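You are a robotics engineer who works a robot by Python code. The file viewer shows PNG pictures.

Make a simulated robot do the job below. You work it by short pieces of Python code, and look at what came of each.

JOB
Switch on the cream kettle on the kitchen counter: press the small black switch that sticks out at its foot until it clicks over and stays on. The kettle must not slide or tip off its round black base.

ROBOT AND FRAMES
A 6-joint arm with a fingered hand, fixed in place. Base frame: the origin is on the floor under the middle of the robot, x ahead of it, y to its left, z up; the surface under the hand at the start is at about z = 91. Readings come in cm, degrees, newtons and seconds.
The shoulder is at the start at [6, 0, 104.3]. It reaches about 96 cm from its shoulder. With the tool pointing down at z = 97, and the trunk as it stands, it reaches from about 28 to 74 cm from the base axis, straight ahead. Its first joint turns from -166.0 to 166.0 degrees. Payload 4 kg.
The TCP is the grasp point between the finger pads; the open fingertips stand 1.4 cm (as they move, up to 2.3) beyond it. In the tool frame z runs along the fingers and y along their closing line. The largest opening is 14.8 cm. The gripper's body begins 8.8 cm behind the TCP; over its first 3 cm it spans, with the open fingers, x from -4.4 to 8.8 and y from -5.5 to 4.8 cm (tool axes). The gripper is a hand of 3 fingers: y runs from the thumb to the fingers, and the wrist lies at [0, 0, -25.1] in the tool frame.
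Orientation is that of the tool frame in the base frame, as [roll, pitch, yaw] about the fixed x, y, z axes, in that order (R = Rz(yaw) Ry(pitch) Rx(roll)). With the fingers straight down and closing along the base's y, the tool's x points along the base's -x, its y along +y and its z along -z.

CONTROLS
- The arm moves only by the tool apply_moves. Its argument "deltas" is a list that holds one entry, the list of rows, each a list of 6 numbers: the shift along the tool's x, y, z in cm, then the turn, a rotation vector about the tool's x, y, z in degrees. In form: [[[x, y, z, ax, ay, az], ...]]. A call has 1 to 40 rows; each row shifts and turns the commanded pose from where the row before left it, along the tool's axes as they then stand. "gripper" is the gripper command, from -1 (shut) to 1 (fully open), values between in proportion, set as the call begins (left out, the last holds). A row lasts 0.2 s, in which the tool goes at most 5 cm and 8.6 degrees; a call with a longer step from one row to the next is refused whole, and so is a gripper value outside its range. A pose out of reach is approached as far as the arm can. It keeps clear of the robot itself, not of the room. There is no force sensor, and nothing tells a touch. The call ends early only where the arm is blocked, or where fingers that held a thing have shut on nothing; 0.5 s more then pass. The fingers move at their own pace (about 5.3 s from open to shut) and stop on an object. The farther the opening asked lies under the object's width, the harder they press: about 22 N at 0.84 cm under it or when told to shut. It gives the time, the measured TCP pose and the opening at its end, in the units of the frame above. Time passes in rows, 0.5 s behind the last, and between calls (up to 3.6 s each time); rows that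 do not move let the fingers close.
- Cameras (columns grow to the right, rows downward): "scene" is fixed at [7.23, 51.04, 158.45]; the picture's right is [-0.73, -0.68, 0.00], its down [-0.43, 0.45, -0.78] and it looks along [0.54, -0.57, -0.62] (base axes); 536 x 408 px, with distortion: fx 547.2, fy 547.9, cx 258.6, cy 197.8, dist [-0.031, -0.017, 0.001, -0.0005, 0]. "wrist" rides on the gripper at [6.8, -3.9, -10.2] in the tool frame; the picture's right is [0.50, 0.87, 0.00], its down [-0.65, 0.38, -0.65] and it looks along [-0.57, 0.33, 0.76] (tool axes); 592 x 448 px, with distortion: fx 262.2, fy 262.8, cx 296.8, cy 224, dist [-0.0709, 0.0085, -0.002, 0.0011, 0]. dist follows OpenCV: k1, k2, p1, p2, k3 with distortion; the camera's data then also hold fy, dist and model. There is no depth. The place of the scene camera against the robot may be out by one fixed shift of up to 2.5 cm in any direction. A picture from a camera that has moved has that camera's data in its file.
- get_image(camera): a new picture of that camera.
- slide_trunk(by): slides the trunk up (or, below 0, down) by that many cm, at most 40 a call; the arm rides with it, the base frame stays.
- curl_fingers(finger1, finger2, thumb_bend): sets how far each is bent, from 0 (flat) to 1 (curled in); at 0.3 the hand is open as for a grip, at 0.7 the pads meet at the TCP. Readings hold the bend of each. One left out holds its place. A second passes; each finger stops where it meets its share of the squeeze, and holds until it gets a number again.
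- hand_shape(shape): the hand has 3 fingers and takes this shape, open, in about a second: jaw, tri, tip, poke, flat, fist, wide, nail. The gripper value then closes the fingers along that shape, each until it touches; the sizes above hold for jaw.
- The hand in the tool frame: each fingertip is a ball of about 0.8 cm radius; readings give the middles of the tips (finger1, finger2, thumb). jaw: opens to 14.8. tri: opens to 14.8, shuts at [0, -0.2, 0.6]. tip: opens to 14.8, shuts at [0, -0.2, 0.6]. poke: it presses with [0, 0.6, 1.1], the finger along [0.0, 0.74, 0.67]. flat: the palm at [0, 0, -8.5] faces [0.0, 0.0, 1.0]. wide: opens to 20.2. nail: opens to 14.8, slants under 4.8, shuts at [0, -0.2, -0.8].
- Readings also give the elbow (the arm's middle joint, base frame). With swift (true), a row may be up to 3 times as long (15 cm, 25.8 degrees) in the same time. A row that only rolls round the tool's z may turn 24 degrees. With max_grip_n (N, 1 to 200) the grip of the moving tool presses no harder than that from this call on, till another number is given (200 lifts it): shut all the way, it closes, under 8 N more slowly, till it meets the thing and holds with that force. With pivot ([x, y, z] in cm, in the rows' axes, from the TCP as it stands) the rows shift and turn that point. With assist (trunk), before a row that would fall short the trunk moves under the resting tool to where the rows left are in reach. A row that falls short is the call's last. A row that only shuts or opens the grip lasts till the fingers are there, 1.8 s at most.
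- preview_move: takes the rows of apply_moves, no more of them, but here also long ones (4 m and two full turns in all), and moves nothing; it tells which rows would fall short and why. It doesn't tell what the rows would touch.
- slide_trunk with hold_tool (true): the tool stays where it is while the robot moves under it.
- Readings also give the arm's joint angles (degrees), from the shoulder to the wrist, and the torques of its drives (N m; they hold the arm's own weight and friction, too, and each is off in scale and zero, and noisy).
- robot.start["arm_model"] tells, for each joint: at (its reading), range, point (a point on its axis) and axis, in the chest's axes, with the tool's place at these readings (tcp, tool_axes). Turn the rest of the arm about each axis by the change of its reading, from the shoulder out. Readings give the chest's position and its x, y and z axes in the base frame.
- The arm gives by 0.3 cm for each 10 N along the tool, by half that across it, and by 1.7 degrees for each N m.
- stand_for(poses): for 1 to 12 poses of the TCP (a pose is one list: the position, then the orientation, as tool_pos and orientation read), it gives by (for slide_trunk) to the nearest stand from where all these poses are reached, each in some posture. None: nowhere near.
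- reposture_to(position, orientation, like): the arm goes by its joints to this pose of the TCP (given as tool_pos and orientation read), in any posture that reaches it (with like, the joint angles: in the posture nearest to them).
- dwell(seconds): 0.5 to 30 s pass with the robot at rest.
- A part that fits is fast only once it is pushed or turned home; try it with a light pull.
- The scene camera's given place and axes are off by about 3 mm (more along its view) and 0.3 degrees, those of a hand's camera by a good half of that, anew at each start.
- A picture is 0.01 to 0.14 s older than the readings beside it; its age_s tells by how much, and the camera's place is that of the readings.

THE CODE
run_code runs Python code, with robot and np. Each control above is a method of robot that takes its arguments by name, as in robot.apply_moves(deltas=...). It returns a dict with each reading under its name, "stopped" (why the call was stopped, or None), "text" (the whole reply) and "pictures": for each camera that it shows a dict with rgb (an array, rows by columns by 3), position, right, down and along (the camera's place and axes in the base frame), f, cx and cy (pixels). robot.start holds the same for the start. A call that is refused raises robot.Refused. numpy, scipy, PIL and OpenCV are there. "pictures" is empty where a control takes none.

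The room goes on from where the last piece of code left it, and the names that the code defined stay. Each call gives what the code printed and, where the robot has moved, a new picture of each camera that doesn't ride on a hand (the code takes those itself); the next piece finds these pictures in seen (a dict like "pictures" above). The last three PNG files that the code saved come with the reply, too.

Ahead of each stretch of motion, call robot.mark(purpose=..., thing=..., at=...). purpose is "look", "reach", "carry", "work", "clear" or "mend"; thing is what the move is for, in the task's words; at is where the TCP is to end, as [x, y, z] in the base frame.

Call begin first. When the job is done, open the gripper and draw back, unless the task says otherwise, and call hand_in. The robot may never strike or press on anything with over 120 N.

Request:
begin()

```text
The code runs in /workdir/runs/start0.
time: 0.0
tool_pos: [31.81, -11.43, 121.07]
orientation: [-179.9, 0.1, 179.8]
width: 14.81
shape: jaw
bend: [0.3, 0.3, 0.3]
fingertips: [[7.1, 4.1, 0.6], [-7.07, 4.13, 0.57], [0.0, -8.2, 0.58]]
joint angles: [24.0, -9.7, 0.0, 101.9, -33.8, 106.5, -147.7]
joint torques: [0.49, -5.52, -0.41, -6.36, -0.17, -0.02, 0.06]
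elbow: [3.33, 0.96, 143.49]
trunk travel left (down, up): [-47.4, 11.6]
chest position: [-0.04, -0.0, 104.32]
chest axes: [[1.0, -0.0004, 0.0002], [0.0004, 1.0, -0.0003], [-0.0002, 0.0003, 1.0]]
at 0 s; pictures: scene
```

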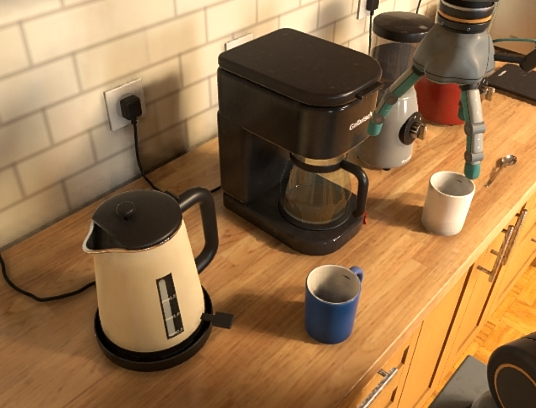

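```python
from PIL import Image
import cv2
s=robot.start
print(s.keys())
for k,v in s.items():
    if k not in('pictures','text'): print(k,v)
p=s['pictures']['scene']
print({k:v for k,v in p.items() if k!='rgb'})
im=Image.fromarray(p['rgb'])
im.resize((1608,1224),Image.LANCZOS).save('scene_big.png')
im.crop((150,260,290,380)).resize((1260,1080),Image.BICUBIC).save('scene_crop.png')
w=robot.get_image(camera='wrist')
print(w['text'])
pw0=w['pictures']['wrist']
print({k:v for k,v in pw0.items() if k!='rgb'})
Image.fromarray(pw0['rgb']).resize((1184,896),Image.LANCZOS).save('wrist.png')
```

```text
dict_keys(['stopped', 'text', 'time', 'tool_pos', 'orientation', 'width', 'shape', 'bend', 'fingertips', 'joint angles', 'joint torques', 'elbow', 'trunk travel left (down, up)', 'chest position', 'chest axes', 'pictures', 'arm_model'])
stopped None
time 0.0
tool_pos [31.81, -11.43, 121.07]
orientation [-179.9, 0.1, 179.8]
width 14.81
shape jaw
bend [0.3, 0.3, 0.3]
fingertips [[7.1, 4.1, 0.6], [-7.07, 4.13, 0.57], [0.0, -8.2, 0.58]]
joint angles [24.0, -9.7, 0.0, 101.9, -33.8, 106.5, -147.7]
joint torques [0.49, -5.52, -0.41, -6.36, -0.17, -0.02, 0.06]
elbow [3.33, 0.96, 143.49]
trunk travel left (down, up) [-47.4, 11.6]
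chest position [-0.04, -0.0, 104.32]
chest axes [[1.0, -0.0004, 0.0002], [0.0004, 1.0, -0.0003], [-0.0002, 0.0003, 1.0]]
arm_model {'at': [23.96, -9.74, 0.0, 101.87, -33.77, 106.48, -147.71], 'range': [[-164.0, 164.0], [-84.0, 118.0], [0.0, 0.0], [2.0, 147.0], [-164.0, 164.0], [-164.0, 164.0], [-172.0, 172.0]], 'point': [[6.02, -0.02, -16.55], [6.03, -0.03, 0.05], [4.21, 0.78, 11.64], [3.36, 1.15, 39.33], [12.6, -2.96, 42.72], [31.97, -11.57, 41.93], [31.97, -11.56, 34.93]], 'axis': [[-0.0002, 0.0003, -1.0], [0.4062, 0.9138, 0.0002], [0.0, 0.0, 0.0], [0.4062, 0.9138, 0.0002], [0.9132, -0.4059, -0.0375], [0.7327, 0.4622, -0.4996], [0.0003, 0.0006, -1.0]], 'slides': [False, False, False, False, False, False, False], 'tcp': [31.98, -11.55, 16.86], 'tool_axes': [[-1.0, 0.0011, -0.0003], [0.0011, 1.0, 0.0006], [0.0003, 0.0006, -1.0]]}
{'position': array([  7.23,  51.04, 158.45]), 'right': array([-0.7291, -0.6844,  0.    ]), 'down': array([-0.426 ,  0.4538, -0.7826]), 'along': array([ 0.5357, -0.5706, -0.6225]), 'f': 547.2, 'cx': 258.6, 'cy': 197.8, 'fy': 547.9, 'dist': array([-0.031 , -0.017 ,  0.001 , -0.0005,  0.    ]), 'model': 'radial', 'age_s': 0.04}
taken
{'position': array([ 25.12, -15.32, 131.42]), 'right': array([-4.991e-01,  8.666e-01,  7.000e-04]), 'down': array([0.6558, 0.3773, 0.6539]), 'along': array([ 0.5664,  0.3267, -0.7566]), 'f': 262.2, 'cx': 296.8, 'cy': 224.0, 'fy': 262.8, 'dist': array([-0.0709,  0.0085, -0.002 ,  0.0011,  0.    ]), 'model': 'radial', 'age_s': 0.041}
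at 0 s; pictures: scene_big.png, scene_crop.png, wrist.png
```

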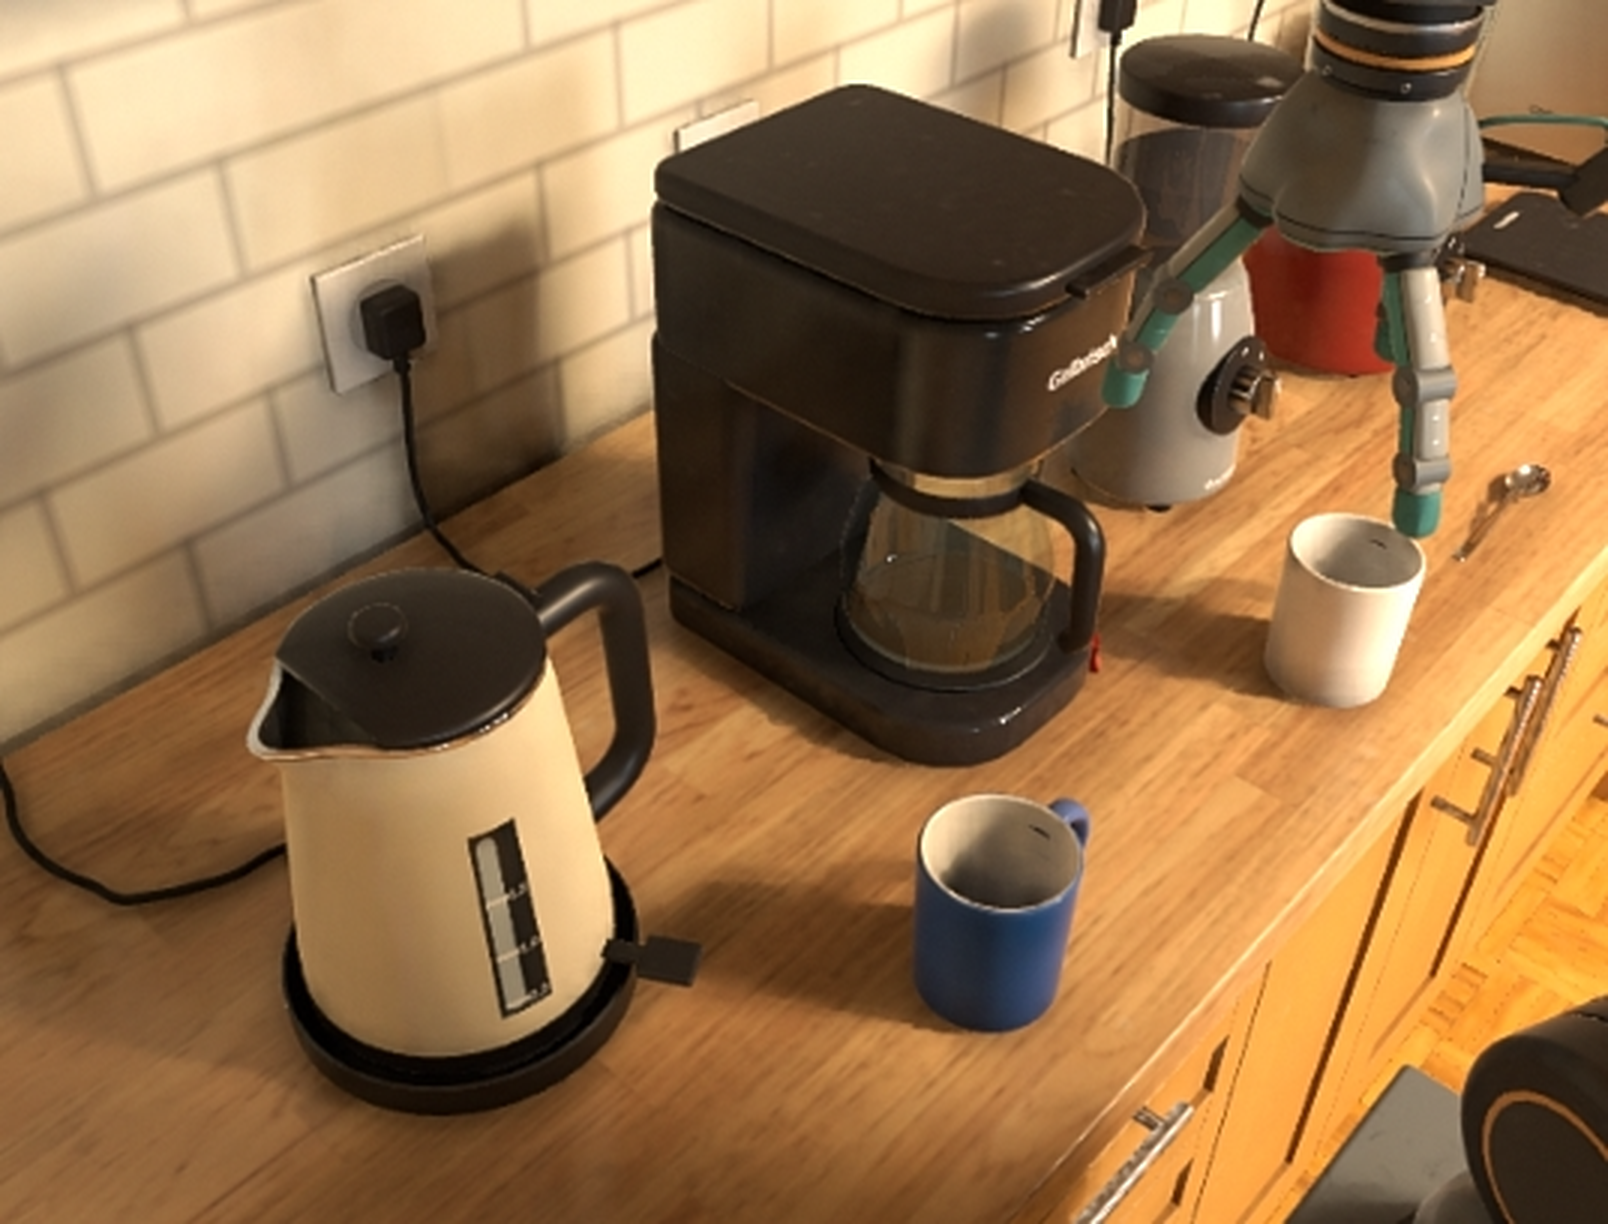

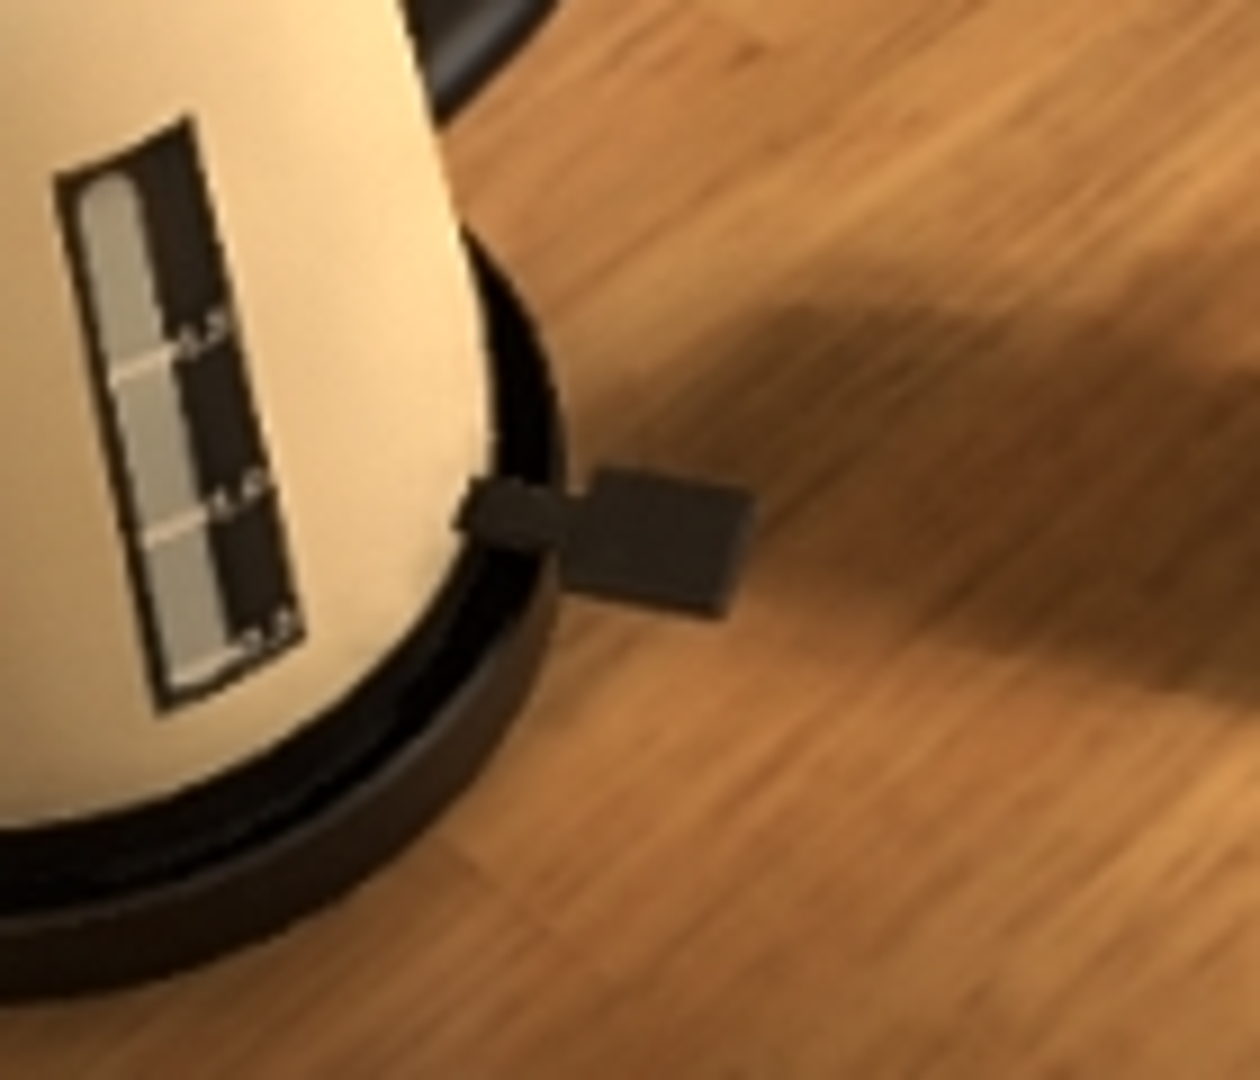

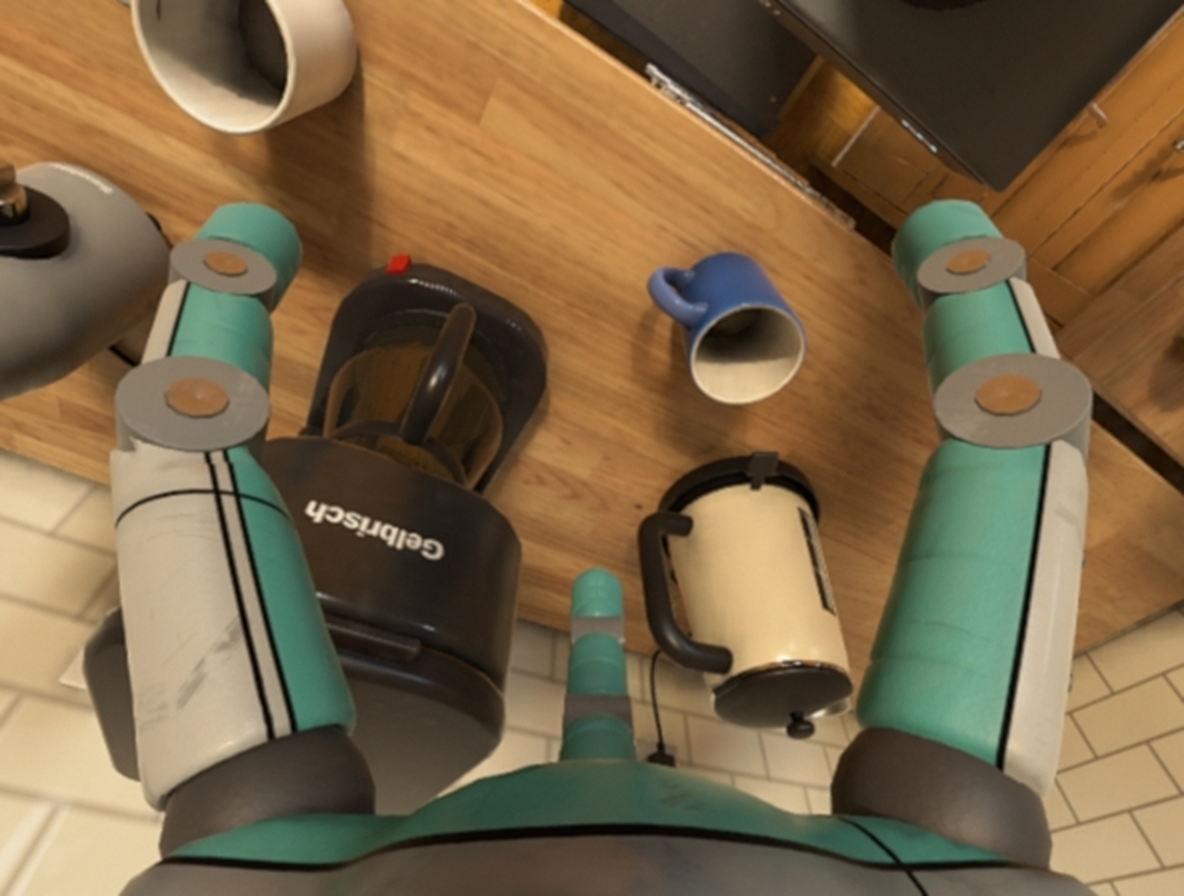

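```python
from scipy.spatial.transform import Rotation as Rot
from scipy.optimize import least_squares
ps0=s['pictures']['scene']
def K(p): return np.array([[p['f'],0,p['cx']],[0,p['fy'],p['cy']],[0,0,1.]])
def Rc(p): return np.array([p['right'],p['down'],p['along']],float)
def ray(p,uv):
    n=cv2.undistortPointsIter(np.array([[uv]],float),K(p),np.array(p['dist'],float),None,None,(3,100,1e-9))[0,0]
    d=Rc(p).T@np.array([n[0],n[1],1]);return np.array(p['position'],float),d/np.linalg.norm(d)
def proj(p,X,sh=np.zeros(3)):
    X=np.atleast_2d(np.array(X,float))
    c=(X-np.array(p['position'])-sh)@Rc(p).T
    return cv2.projectPoints(c,np.zeros(3),np.zeros(3),K(p),np.array(p['dist'],float))[0][:,0]
def onz(p,uv,z,sh=np.zeros(3)):
    o,d=ray(p,uv);o=o+sh;return o+d*(z-o[2])/d[2]
def tri(rs):
    A=sum(np.eye(3)-np.outer(d,d) for o,d in rs);b=sum((np.eye(3)-np.outer(d,d))@o for o,d in rs)
    X=np.linalg.solve(A,b);return X,[float(np.linalg.norm(np.cross(X-o,d))) for o,d in rs]
def RR(o): return Rot.from_euler('xyz',o,degrees=True).as_matrix()
from PIL import ImageDraw
def crop(p,box,k,name,pts=(),gamma=1.0,step=10):
    a=(255*(p['rgb']/255.)**gamma).astype(np.uint8)
    im=Image.fromarray(a).crop(box).resize(((box[2]-box[0])*k,(box[3]-box[1])*k),Image.BICUBIC)
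    d=ImageDraw.Draw(im)
    for u in range((box[0]//step+1)*step,box[2],step):
        x=(u-box[0]+.5)*k;d.line([(x,0),(x,8)],fill='cyan');d.text((x+2,8),str(u),fill='cyan')
    for v in range((box[1]//step+1)*step,box[3],step):
        y=(v-box[1]+.5)*k;d.line([(0,y),(8,y)],fill='cyan');d.text((10,y-4),str(v),fill='cyan')
    for u,v in pts:
        x=(u-box[0]+.5)*k;y=(v-box[1]+.5)*k;d.ellipse([x-3,y-3,x+3,y+3],outline='red',fill='red')
    im.save(name)
R0=RR(s['orientation']);P0=np.array(s['tool_pos'])
tips=P0+np.array(s['fingertips'])@R0.T
print(tips,proj(ps0,tips),proj(pw0,tips))
crop(ps0,(350,80,510,240),7,'a.png',proj(ps0,tips))
crop(pw0,(310,110,440,290),7,'b.png',gamma=0.7)
crop(ps0,(290,200,390,350),8,'c.png',gamma=0.8)
print(tri([ray(ps0,(222.5,319.5)),ray(pw0,(381.5,231.5))]))
```

```text
[[ 24.72542174  -7.30629853 120.45045416]
 [ 38.89536646  -7.32570867 120.50513301]
 [ 31.78236047 -19.63095328 120.50431344]] [[481.35607007 163.48110926]
 [383.08025308 121.82220301]
 [473.26529441 107.33851086]] [[465.36922781 119.38637716]
 [297.44711134 292.70038745]
 [129.52195471 119.32031381]]
(array([46.9394457 , 16.49786472, 93.59321813]), [0.10109311249463253, 0.10109311249462105])
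at 0 s; pictures: a.png, b.png, c.png
```

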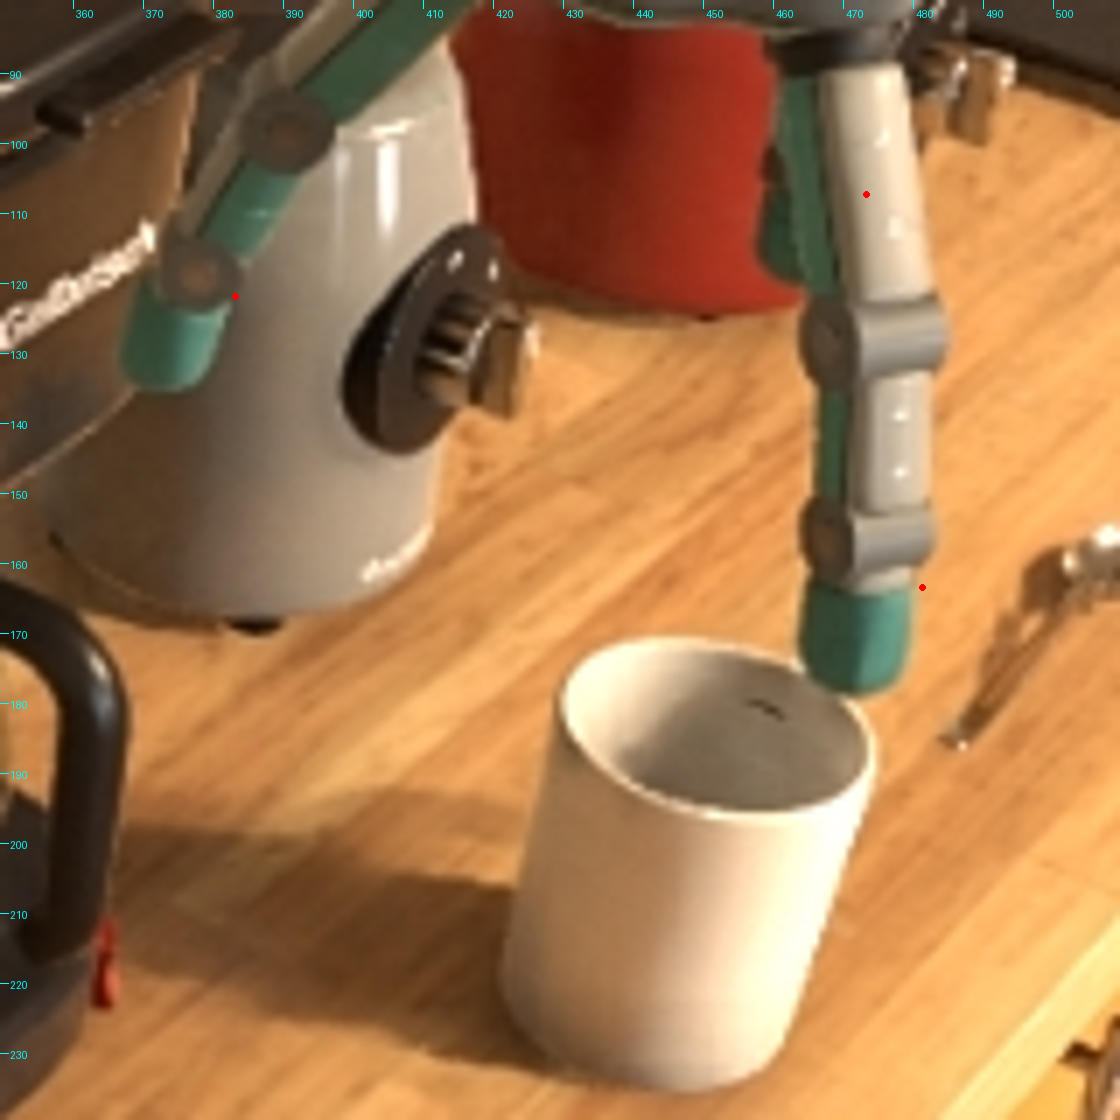

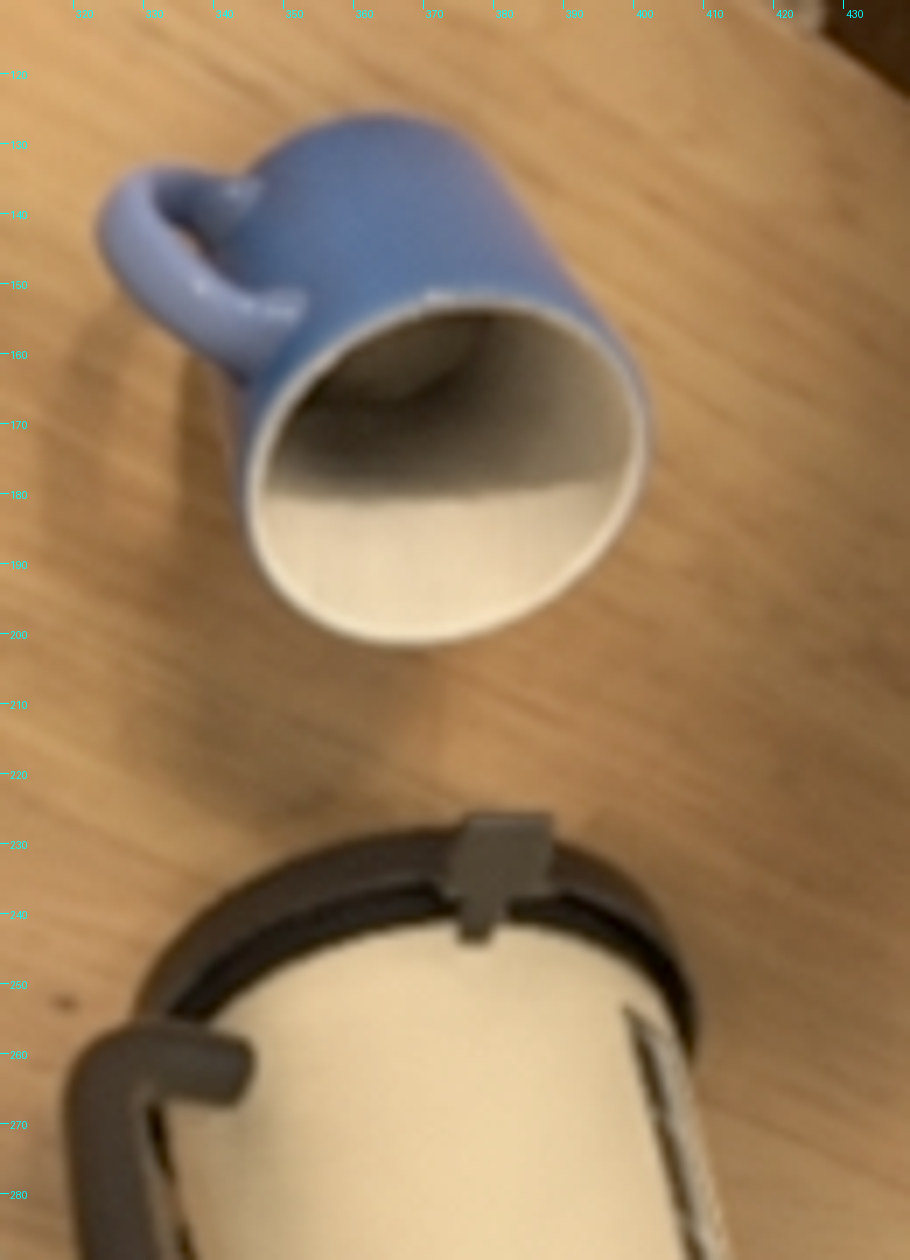

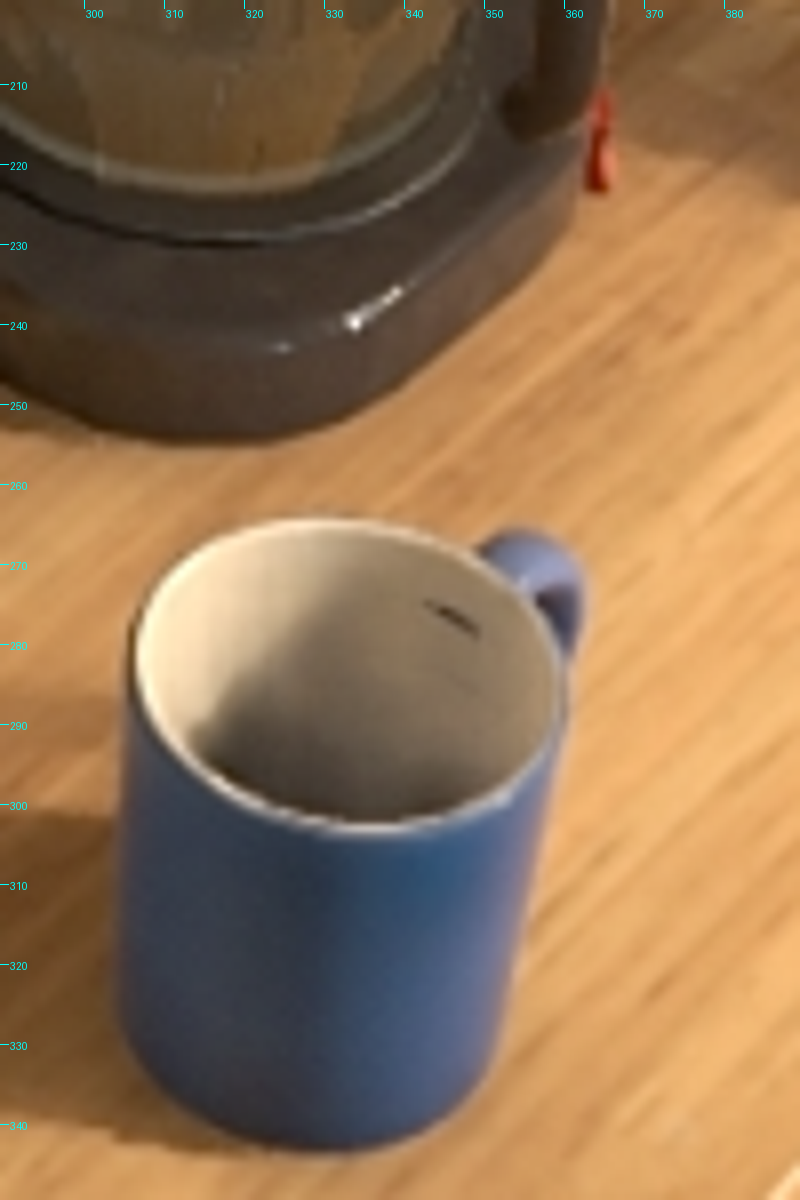

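```python
crop(ps0,(70,175,250,380),6,'a.png',gamma=0.7)
crop(pw0,(310,215,440,380),7,'b.png',gamma=0.7)
obs=np.array([[471.6,171.5],[373.2,129.0]])
pairs=[((222.5,319.5),(381.3,231.5)),((332.8,283.8),(373.2,176.5)),((364.5,217),(199.5,132))]
def res(sh):
    r=list((proj(ps0,tips[:2],sh)-obs).ravel())
    for a,b in pairs:
        o,d=ray(ps0,a);X,e=tri([(o+sh,d),ray(pw0,b)]);r.append(e[0]*2/0.25)
    r+=list(sh/1.5)
    return r
f=least_squares(res,np.zeros(3));sh=f.x;print(sh,f.fun.round(2))
for a,b in pairs:
    o,d=ray(ps0,a);print(tri([(o+sh,d),ray(pw0,b)]))
crop(ps0,(195,300,245,340),22,'c.png',gamma=0.5,step=5)
```

```text
[-0.41949753 -1.56615676  0.57661431] [-0.4  -0.1   0.24 -0.23  0.33  0.43  0.01 -0.28 -1.04  0.38]
(array([46.12630917, 15.31912286, 94.92439341]), [0.04164878548299728, 0.04164878548297971])
(array([ 35.85147866,   2.87632157, 100.36044475]), [0.05395508184170002, 0.0539550818417112])
(array([ 45.50018232, -20.60541313,  92.76174177]), [0.0010487512151817443, 0.0010487512151513784])
at 0 s; pictures: a.png, b.png, c.png
```

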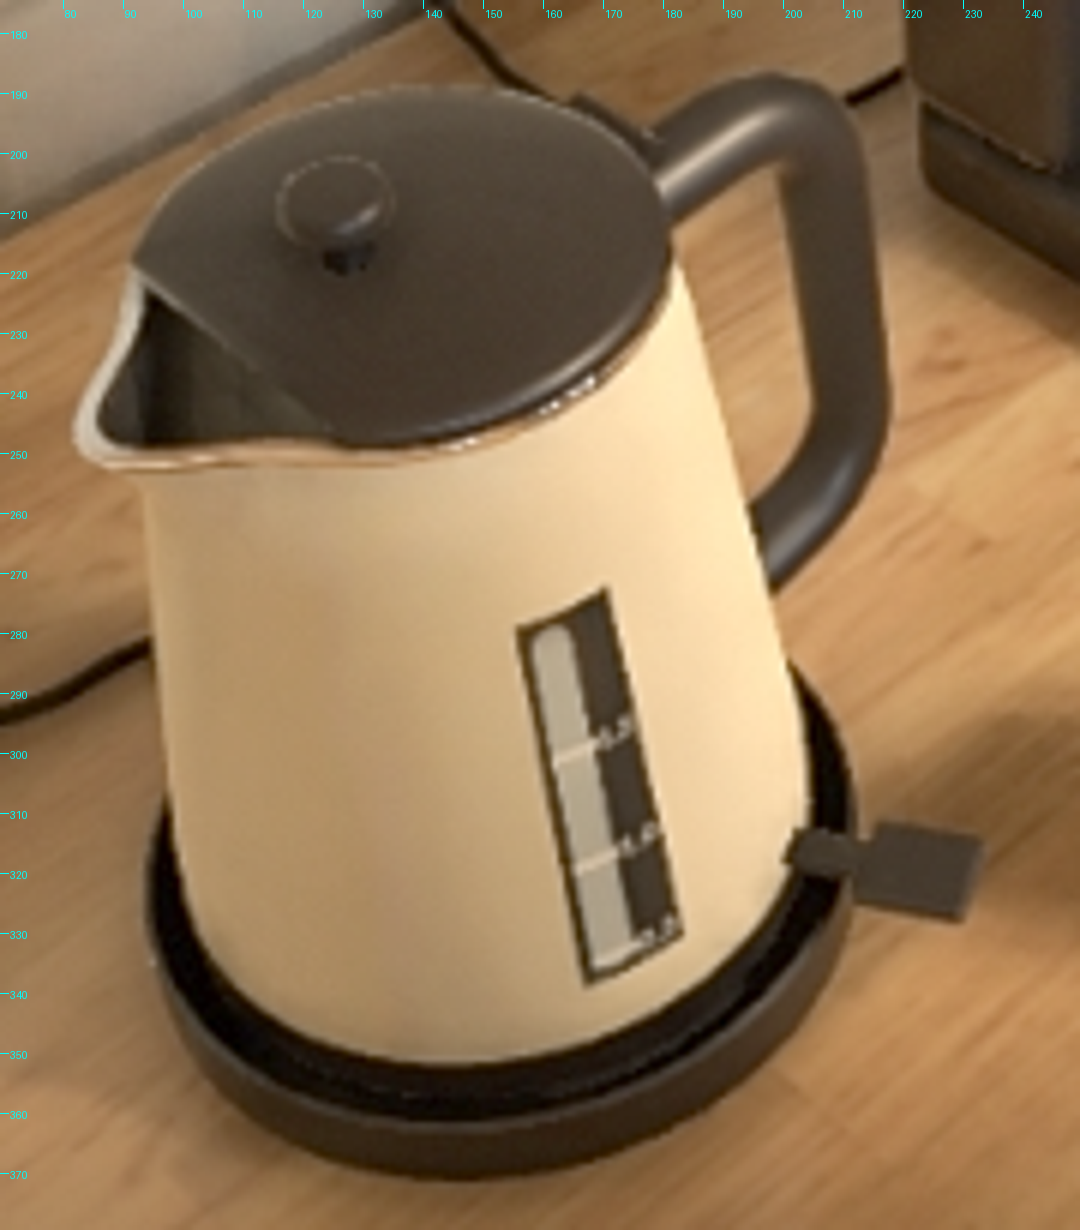

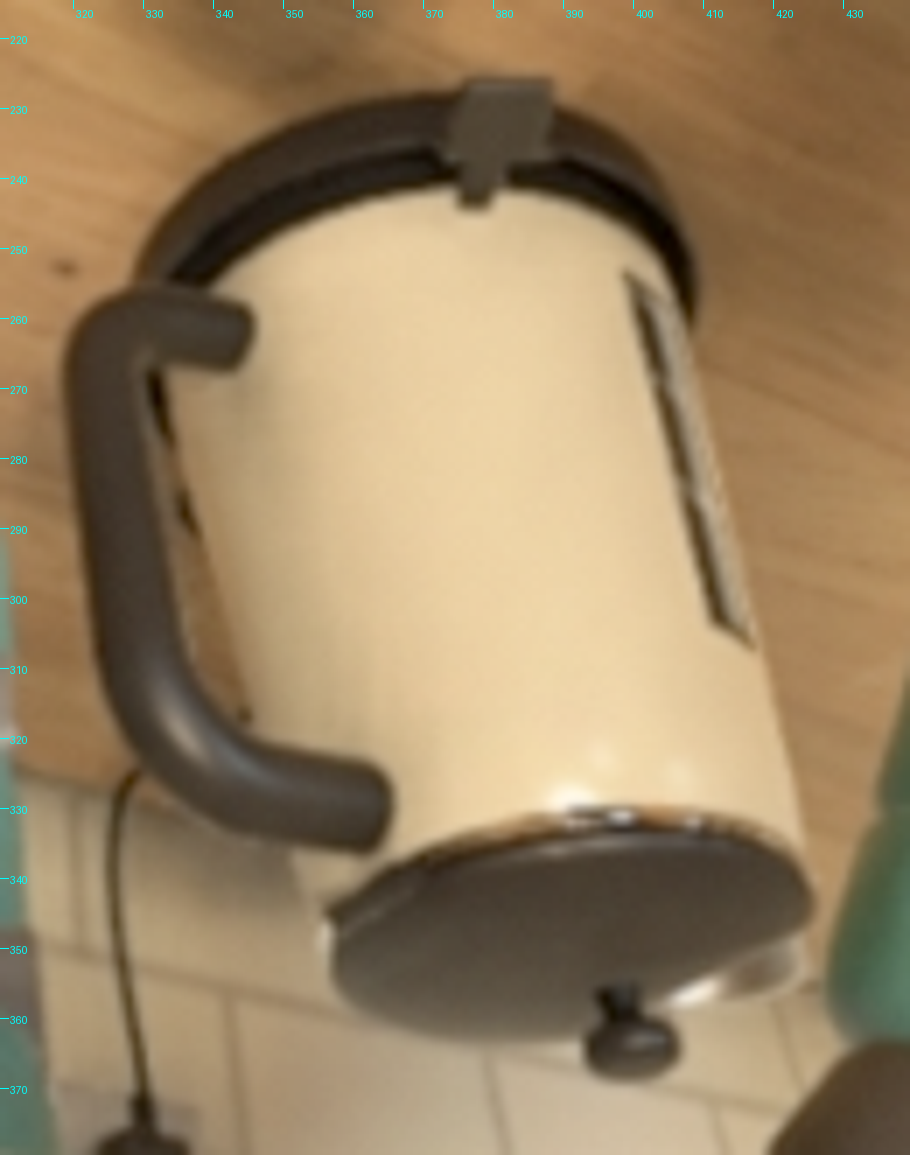

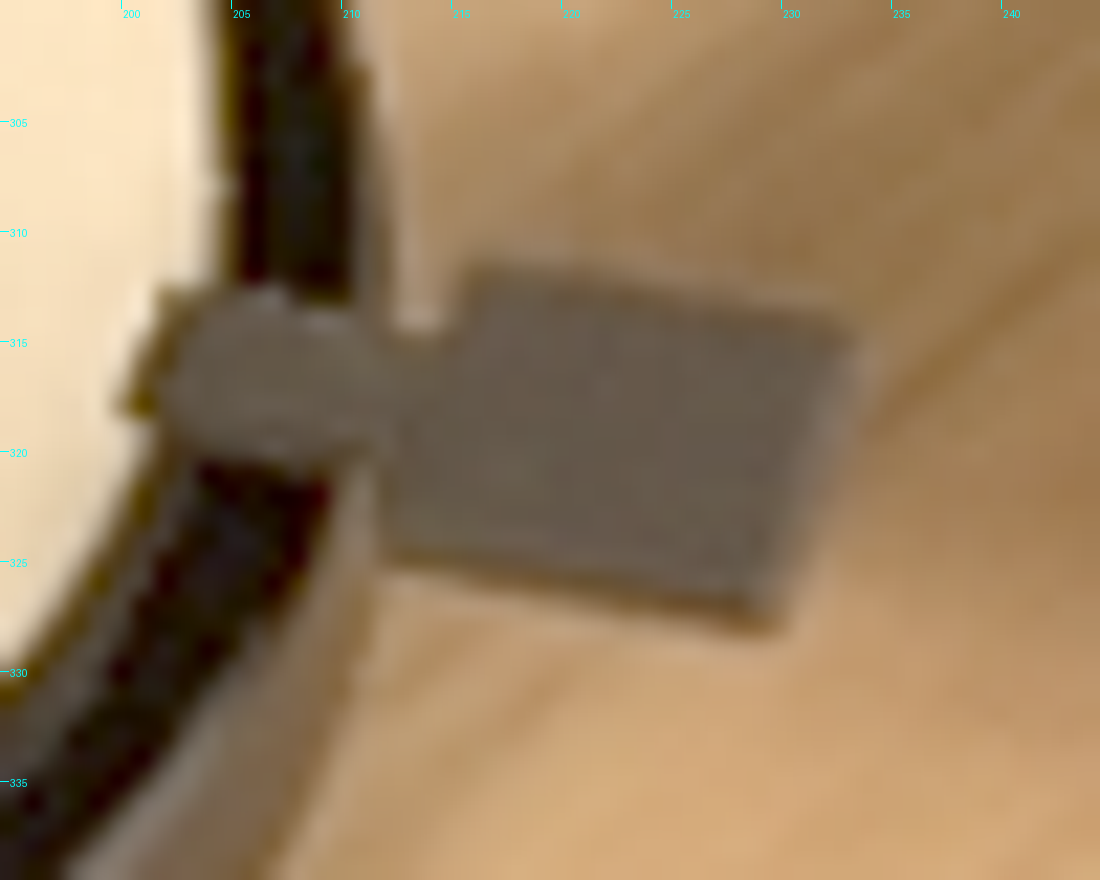

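```python
def T2(a,b,pw=pw0):
    o,d=ray(ps0,a);X,e=tri([(o+sh,d),ray(pw,b)]);return X.round(2),round(e[0],2)
for n,a,b in [('outer far',(233,314.2),(376.3,226.3)),('outer near',(229,326.5),(388.5,226.3)),('inner far',(215.5,311.2),(373,237.3)),('inner near',(211.7,323.5),(385.5,237.5)),('root',(201,315),(377.3,244.2)),
 ('knob',(125.3,208.5),(399.7,364)),('win top',(170.3,272.5),(411,303.5)),('win bot',(183.3,330.5),(398.8,253)),('handle top corner',(203,195),(336,321)),('handle low corner',(210,249),(326,263)),('mug handle',(357,271),(331,147))]:
    print(n,T2(a,b))
def circ(spts,wpts,x0,pw=pw0):
    def r(x):
        return [np.linalg.norm(onz(ps0,q,x[2],sh)[:2]-x[:2])-x[3] for q in spts]+[np.linalg.norm(onz(pw,q,x[2])[:2]-x[:2])-x[3] for q in wpts]
    f=least_squares(r,x0);return f.x.round(2),f.fun.round(2)
A=lambda x,y:(70+x/6-.5,175+y/6-.5)
B=lambda x,y:(310+x/7-.5,215+y/7-.5)
print('base bottom',circ([A(460,1180),A(300,1148),A(200,1060),A(650,1142),A(780,1043),A(840,940)],[B(420,91),B(300,118),B(200,178),B(150,240),B(600,117),B(660,180)],[55,20,91,8]))
print('cream bottom',circ([A(460,1066),A(300,1036),A(200,940),A(650,1022),A(760,925)],[B(430,186),B(330,214),B(230,272),B(560,190),B(620,222)],[55,20,94,7]))
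print('lid',circ([A(440,86),A(250,130),A(165,205),A(620,140),A(674,230),A(600,370),A(450,438)],[B(620,822),B(480,845),B(760,850),B(812,900),B(332,965),B(500,1040)],[55,20,112,5]))
C=lambda x,y:(290+x/8-.5,200+y/8-.5)
D=lambda x,y:(310+x/7-.5,110+y/7-.5)
print('mug',circ([C(320,517),C(130,655),C(370,838),C(566,700),C(190,770),C(180,560)],[D(480,292),D(650,430),D(405,647),D(245,510),D(310,370),D(580,575)],[36,3,100,4]))
for q in [(370,175),(385,88),(300,100),(340,102),(220,62)]: print(q,onz(ps0,q,122,sh).round(1))
for q in [(225,206),(300,252),(325,254),(360,230)]: print(q,onz(ps0,q,91,sh).round(1))
```

```text
outer far (array([45.63, 13.59, 94.96]), 0.09)
outer near (array([44.46, 15.59, 94.96]), 0.07)
inner far (array([48.06, 14.94, 94.91]), 0.01)
inner near (array([46.75, 16.96, 95.06]), 0.03)
root (array([49.07, 16.93, 94.95]), 0.02)
knob (array([ 55.77,  22.07, 114.74]), 0.01)
win top (array([ 49.21,  21.11, 107.07]), 0.01)
win bot (array([47.95, 21.19, 96.28]), 0.01)
handle top corner (array([ 55.49,   9.5 , 110.09]), 0.18)
handle low corner (array([55.66,  8.74, 98.37]), 0.03)
mug handle (array([35.98, -3.71, 97.95]), 0.01)
base bottom (array([55.74, 20.84, 91.03,  8.79]), array([-0.09,  0.02,  0.  ,  0.01, -0.08, -0.08, -0.03,  0.03,  0.02,
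       -0.  ,  0.18,  0.02]))
cream bottom (array([55.64, 20.81, 94.24,  7.86]), array([-0.13,  0.  ,  0.06,  0.01, -0.12,  0.07, -0.07, -0.02,  0.21,
       -0.  ]))
lid (array([ 55.81,  20.7 , 112.43,   5.98]), array([ 0.11,  0.17, -0.13, -0.07, -0.04,  0.08,  0.09,  0.19,  0.14,
       -0.24, -0.11, -0.35,  0.16]))
mug (array([ 35.89,   2.93, 100.56,   3.88]), array([-0.07, -0.  ,  0.04,  0.04, -0.07, -0.  ,  0.03, -0.  ,  0.12,
        0.06, -0.07, -0.06]))
(370, 175) [ 32.2   3.7 122. ]
(385, 88) [ 42.8 -15.9 122. ]
(300, 100) [ 49.5  -4.5 122. ]
(340, 102) [ 45.1  -7.9 122. ]
(220, 62) [ 66.8  -5.5 122. ]
(225, 206) [68.4 -6.5 91. ]
(300, 252) [49.4 -6.7 91. ]
(325, 254) [45.9 -9.3 91. ]
(360, 230) [ 45.  -18.8  91. ]
at 0 s; pictures: none, as the robot has not moved
```

```python
am=s['arm_model'];ch=np.array(s['chest position'])
def fk(q,all=False):
    R=np.eye(3);t=np.zeros(3);pts=[]
    for i in range(7):
        a=np.array(am['axis'][i]);p=np.array(am['point'][i]);pts.append(R@p+t+ch)
        if np.linalg.norm(a)<.5: continue
        Ri=Rot.from_rotvec(a/np.linalg.norm(a)*np.radians(q[i]-am['at'][i])).as_matrix()
        t=t+R@(p-Ri@p);R=R@Ri
    P=R@np.array(am['tcp'])+t+ch;Rt=R@np.array(am['tool_axes']).T
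    return (P,Rt,np.array(pts)) if all else (P,Rt)
def ik(P,R,q0):
    def r(q):
        p,Rt=fk(q);return np.r_[p-P,20*Rot.from_matrix(Rt@R.T).as_rotvec(),1e-4*(q-q0)]
    f=least_squares(r,q0);return f.x,np.linalg.norm(f.fun[:6])
def hv(h): return np.array([np.cos(np.radians(h)),np.sin(np.radians(h)),0])
def pose(yh,h,t):
    y=hv(yh);z=np.array([0,0,-1.]);Rd=np.c_[np.cross(y,z),y,z]
    return Rot.from_rotvec(np.cross([0,0,1],hv(h))*np.radians(t)).as_matrix()@Rd
from scipy.spatial.transform import Slerp
q0=np.array(am['at'])
for yh,h,t in [(90,210,20),(90,180,25),(120,180,25),(135,180,25),(150,180,30),(150,200,25),(165,195,30),(180,180,30),(180,200,30),(210,210,30)]:
    R=pose(yh,h,t);P=np.array([46,15.2,96.5]);q=q0.copy();sl=Slerp([0,1],Rot.from_matrix([R0,R]));mn=0
    for a in np.linspace(0,1,12):
        q,e=ik(P0+(P-P0)*a,sl(a).as_matrix(),q);mn=min(mn,q[6])
    v=R.T@(ps0['position']+sh-P);v/=np.linalg.norm(v)
    print(yh,h,t,q.round(0),round(mn),round(e,2),'down in tool',(R.T@[0,0,-1]).round(2),'scene dir',v.round(2))
```

```text
90 210 20 [-19.  12.   0. 129.   6.  23. -87.] -147 0.0 down in tool [ 0.3  -0.17  0.94] scene dir [ 0.24  0.56 -0.79]
90 180 25 [-27.  12.   0. 132. -44.  21. -32.] -147 0.0 down in tool [0.42 0.   0.91] scene dir [ 0.11  0.42 -0.9 ]
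120 180 25 [-27.  12.   0. 132. -44.  21. -62.] -147 0.0 down in tool [0.37 0.21 0.91] scene dir [-0.11  0.42 -0.9 ]
135 180 25 [-27.  12.   0. 132. -44.  21. -77.] -147 0.0 down in tool [0.3  0.3  0.91] scene dir [-0.22  0.38 -0.9 ]
150 180 30 [-29.  11.   0. 136. -70.  18. -64.] -147 0.0 down in tool [0.25 0.43 0.87] scene dir [-0.35  0.24 -0.91]
150 200 25 [ -21.   10.   -0.  134.   -6.   13. -130.] -147 0.0 down in tool [0.32 0.27 0.91] scene dir [-0.39  0.4  -0.83]
165 195 30 [-23.  10.   0. 138. -55.   6. -91.] -147 0.0 down in tool [0.25 0.43 0.87] scene dir [-0.5   0.2  -0.84]
180 180 30 [-29.  11.   0. 136. -70.  18. -94.] -147 0.0 down in tool [0.   0.5  0.87] scene dir [-0.42  0.03 -0.91]
180 200 30 [ -21.   10.    0.  138.  -13.    3. -147.] -147 0.0 down in tool [0.17 0.47 0.87] scene dir [-0.57  0.08 -0.82]
210 210 30 [ -17.   10.    0.  137.   59.    8. -255.] -255 0.0 down in tool [-0.    0.5   0.87] scene dir [-0.61 -0.21 -0.77]
at 0 s; pictures: none, as the robot has not moved
```

```python
Rg=pose(190,190,22)
pad=np.array([46.0,15.15,95.0])
robot.mark(purpose='reach',thing='small black switch of the cream kettle',at=[46.0,15.2,99.5])
r=robot.hand_shape(shape='poke');print(r['text'])
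def rows_for(Pa,Ra,poses):
    out=[]
    for P,R in poses:
        out.append(list(Ra.T@(P-Pa))+list(np.degrees(Rot.from_matrix(Ra.T@R).as_rotvec())));Pa,Ra=P,R
    return [[[float(x) for x in o] for o in out]]
Pa=np.array(r['tool_pos']);Ra=RR(r['orientation'])
ft=np.array(r['fingertips']);ball=ft[np.argmax(ft[:,2])]
Pe=pad+[0,0,0.8+3.0]-Rg@ball
Pc=np.array([42.5,14.0,116.]);N=17
sl=Slerp([0,1],Rot.from_matrix([Ra,Rg]))
v=np.minimum(1,np.minimum(np.arange(1,N+1)/2.5,np.arange(N,0,-1)/3.5));al=np.cumsum(v)/v.sum()
poses=[((1-a)**2*Pa+2*a*(1-a)*Pc+a*a*Pe,sl(min(a,1)).as_matrix()) for a in al]
rows=rows_for(Pa,Ra,poses)
q=np.array(r['joint angles'])
for (P,R),ro in zip(poses,rows[0]):
    q,e=ik(P,R,q);print(P.round(1),q.round(0),'cam',(P+R@[6.8,-3.9,-10.2]).round(1),round(np.linalg.norm(ro[:3]),1),round(np.linalg.norm(ro[3:]),1))
print(robot.preview_move(deltas=rows)['text'])
pw=robot.get_image(camera='wrist')['pictures']['wrist']
crop(pw,(0,0,592,448),2,'a.png',proj(pw,Pa+ft@Ra.T),step=50)
```

```text
time: 1.6
tool_pos: [31.82, -11.41, 121.08]
orientation: [-179.9, 0.1, 179.8]
width: 0.0
shape: poke
bend: [0.78, 0.78, 0.93]
fingertips: [[1.59, 0.87, -3.1], [-1.57, 0.78, -3.16], [0.05, 0.49, 0.51]]
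joint angles: [24.0, -9.7, 0.0, 101.9, -33.8, 106.5, -147.7]
joint torques: [0.4, -5.83, -0.66, -6.17, -0.09, -0.04, 0.08]
elbow: [3.33, 0.96, 143.49]
trunk travel left (down, up): [-47.4, 11.6]
chest position: [-0.04, -0.0, 104.32]
chest axes: [[1.0, 0.0, 0.0002], [0.0, 1.0, -0.0003], [-0.0002, 0.0003, 1.0]]
[ 32.4 -10.1 120.8] [  21.  -10.    0.  103.  -33.  105. -146.] cam [ 25.7 -14.2 131. ] 1.5 2.7
[ 33.5  -7.5 120.2] [  14.  -11.   -0.  105.  -32.  101. -144.] cam [ 27.  -12.  130.3] 2.9 5.5
[ 34.8  -4.4 119.3] [   7.  -11.   -0.  106.  -31.   97. -141.] cam [ 28.6  -9.5 129.4] 3.4 6.8
[ 36.1  -1.6 118.4] [   1.  -10.   -0.  108.  -30.   93. -139.] cam [ 30.3  -7.2 128.4] 3.2 6.8
[ 37.3   1.  117.3] [  -5.  -10.    0.  109.  -30.   89. -138.] cam [ 32.   -5.1 127.3] 3.1 6.8
[ 38.4   3.4 116.1] [ -10.   -8.    0.  110.  -29.   84. -138.] cam [ 33.6  -3.1 126.2] 2.9 6.8
[ 39.5   5.5 114.9] [ -14.   -7.    0.  112.  -29.   79. -138.] cam [ 35.2  -1.3 124.9] 2.7 6.8
[ 40.5   7.5 113.5] [ -17.   -5.    0.  113.  -28.   74. -139.] cam [ 36.8   0.4 123.6] 2.6 6.8
[ 41.5   9.2 112. ] [ -19.   -4.    0.  114.  -27.   69. -140.] cam [ 38.4   2.  122.2] 2.5 6.8
[ 42.4  10.7 110.5] [ -21.   -2.    0.  116.  -26.   63. -142.] cam [ 39.9   3.3 120.7] 2.4 6.8
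[ 43.2  12.  108.8] [ -23.   -1.    0.  118.  -26.   58. -144.] cam [ 41.3   4.6 119.1] 2.3 6.8
[ 44.   13.1 107. ] [ -24.    1.    0.  119.  -25.   52. -147.] cam [ 42.7   5.7 117.4] 2.2 6.8
[ 44.7  14.  105.1] [ -24.    3.    0.  122.  -24.   45. -150.] cam [ 44.1   6.6 115.6] 2.2 6.8
[ 45.3  14.6 103.1] [ -25.    5.    0.  124.  -23.   39. -154.] cam [ 45.3   7.5 113.8] 2.2 6.8
[ 45.8  15.  101.3] [ -24.    7.    0.  126.  -21.   33. -158.] cam [ 46.3   8.  112.1] 1.9 5.9
[ 46.1  15.2 100.1] [ -24.    8.    0.  127.  -20.   29. -160.] cam [ 46.9   8.4 111. ] 1.3 3.9
[46.3 15.2 99.5] [ -24.    9.    0.  128.  -20.   27. -162.] cam [ 47.2   8.5 110.4] 0.6 2.0
every row is in reach
fingertips at the last pose, as now bent (base frame): [[44.6, 13.3, 102.1], [44.0, 16.4, 102.1], [46.0, 15.2, 98.9]]
at 2 s; pictures: scene, a.png
```

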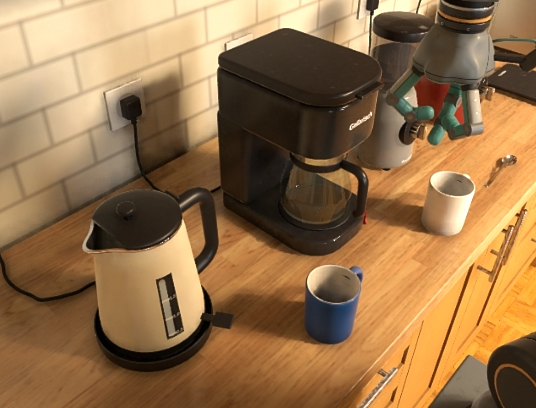

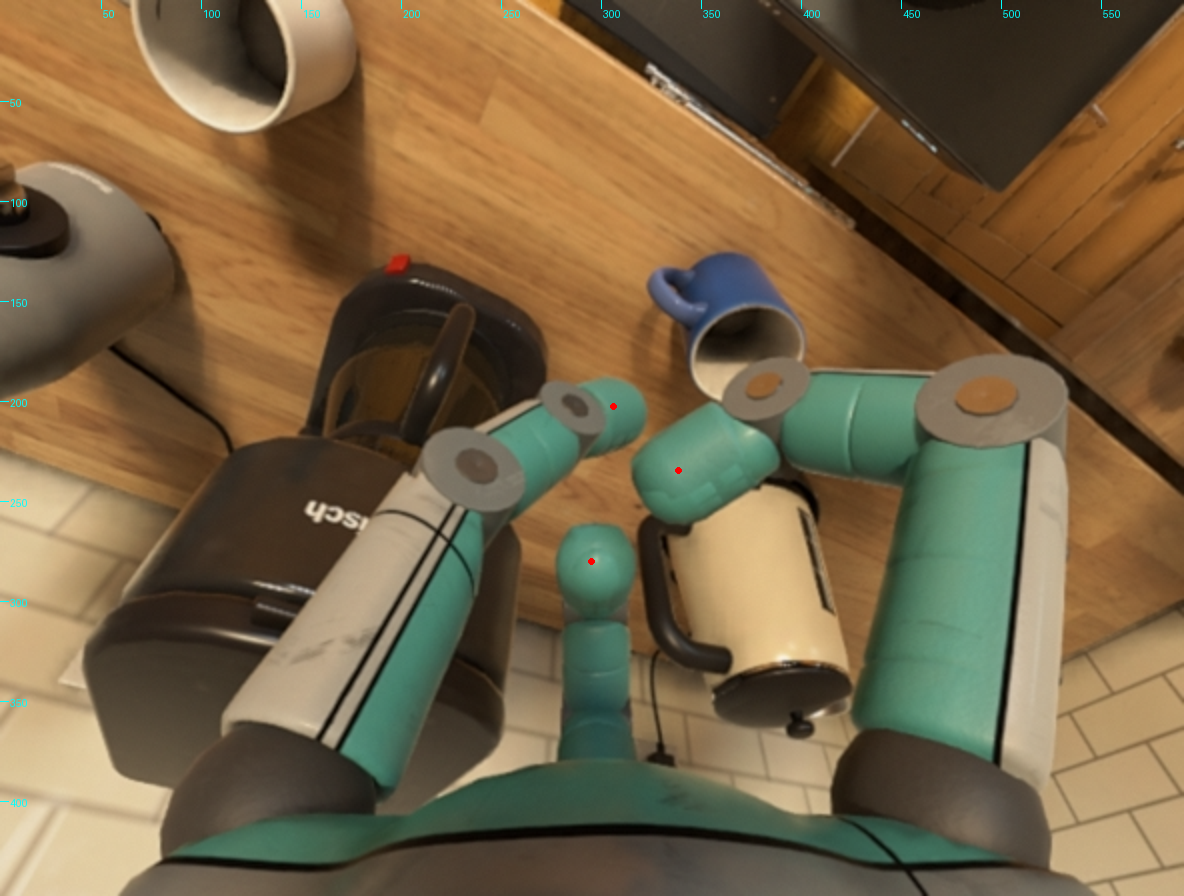

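```python
def tool_pt(uv,n,c):
    o,d=ray(pw,uv);o=Ra.T@(o-Pa);d=Ra.T@d;n=np.array(n,float);X=o+d*(c-n@o)/(n@d);return X-n*c
J=[tool_pt((237,232),[1,0,0],.9),tool_pt((286,202),[1,0,0],.85),tool_pt((492,197),[.5,-.866,0],.9),tool_pt((381,192),[.5,-.866,0],.85)]
J+= [J[2]*[-1,1,1],J[3]*[-1,1,1],np.array([0,-4.5,-9.5]),np.array([6.8,-3.9,-10.2])]
Pp=pad+[0,0,0.8-1.5]-Rg@ball
for j in J:
    X=Pp+Rg@j;rk=7.9-(X[2]-94.2)*1.9/18.2
    print(j.round(1),X.round(1),'to kettle',round(np.linalg.norm(X[:2]-[55.7,20.8])-rk,1),'to mug',round(np.linalg.norm(X[:2]-[35.9,2.9])-3.9,1))
```

```text
[ 0.  -2.8 -4.3] [47.2 15.4 99.9] to kettle 2.8 to mug 13.0
[-0.  -1.1 -1.4] [46.7 15.3 96.7] to kettle 2.9 to mug 12.6
[ 5.5  3.2 -4.9] [42.5  9.  98.3] to kettle 10.2 to mug 5.1
[ 3.3  1.9 -2.7] [44.1 11.5 96.8] to kettle 7.3 to mug 7.9
[-5.5  3.2 -4.9] [40.6 19.8 98.3] to kettle 7.7 to mug 13.7
[-3.3  1.9 -2.7] [42.9 18.  96.8] to kettle 5.5 to mug 12.8
[ 0.  -4.5 -9.5] [ 46.9  15.4 105.5] to kettle 3.7 to mug 12.7
[  6.8  -3.9 -10.2] [ 47.2   8.5 105.9] to kettle 8.2 to mug 8.7
at 2 s; pictures: none, as the robot has not moved
```

```python
robot.mark(purpose='reach',thing='small black switch of the cream kettle',at=[float(x) for x in Pe.round(1)])
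r=robot.apply_moves(deltas=rows);print(r['text'])
P1=np.array(r['tool_pos']);R1=RR(r['orientation']);ft=np.array(r['fingertips']);tp=P1+ft@R1.T;print(tp)
pw1=robot.get_image(camera='wrist')['pictures']['wrist'];ps1=robot.get_image(camera='scene')['pictures']['scene']
cor=np.array([[45.63,13.59,94.96],[44.46,15.59,94.96],[48.06,14.94,94.91],[46.75,16.96,95.06],[49.07,16.93,94.95],pad])
crop(pw1,(0,0,592,448),2,'a.png',proj(pw1,cor),step=50)
crop(pw1,(250,110,370,230),9,'b.png',proj(pw1,np.r_[cor,tp]),gamma=.7)
crop(ps1,(170,240,290,350),9,'c.png',proj(ps1,np.r_[cor,tp],sh),gamma=.7)
```

```text
time: 6.2
tool_pos: [46.4, 15.22, 99.48]
orientation: [-158.0, 0.3, -80.0]
width: 0.0
shape: poke
bend: [0.78, 0.78, 0.9]
fingertips: [[1.62, 0.89, -3.37], [-1.68, 0.89, -3.17], [0.03, -0.04, 0.61]]
joint angles: [-23.3, 8.4, 0.0, 127.5, -18.6, 26.6, -163.3]
joint torques: [0.94, -11.7, -0.49, -5.21, -0.09, -0.28, 0.0]
elbow: [14.91, 3.82, 142.54]
joints allow a turn about the tool's z of: [330.0, -10.0]
trunk travel left (down, up): [-47.4, 11.6]
chest position: [-0.0, 0.03, 104.32]
chest axes: [[1.0, 0.0, -0.0001], [0.0, 1.0, -0.0006], [0.0001, 0.0006, 1.0]]
[[ 44.62794176  13.24772963 102.2626892 ]
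 [ 44.12852512  16.51151681 102.09453365]
 [ 46.66627112  15.23941579  98.92925258]]
at 6 s; pictures: scene, a.png, b.png, c.png
```

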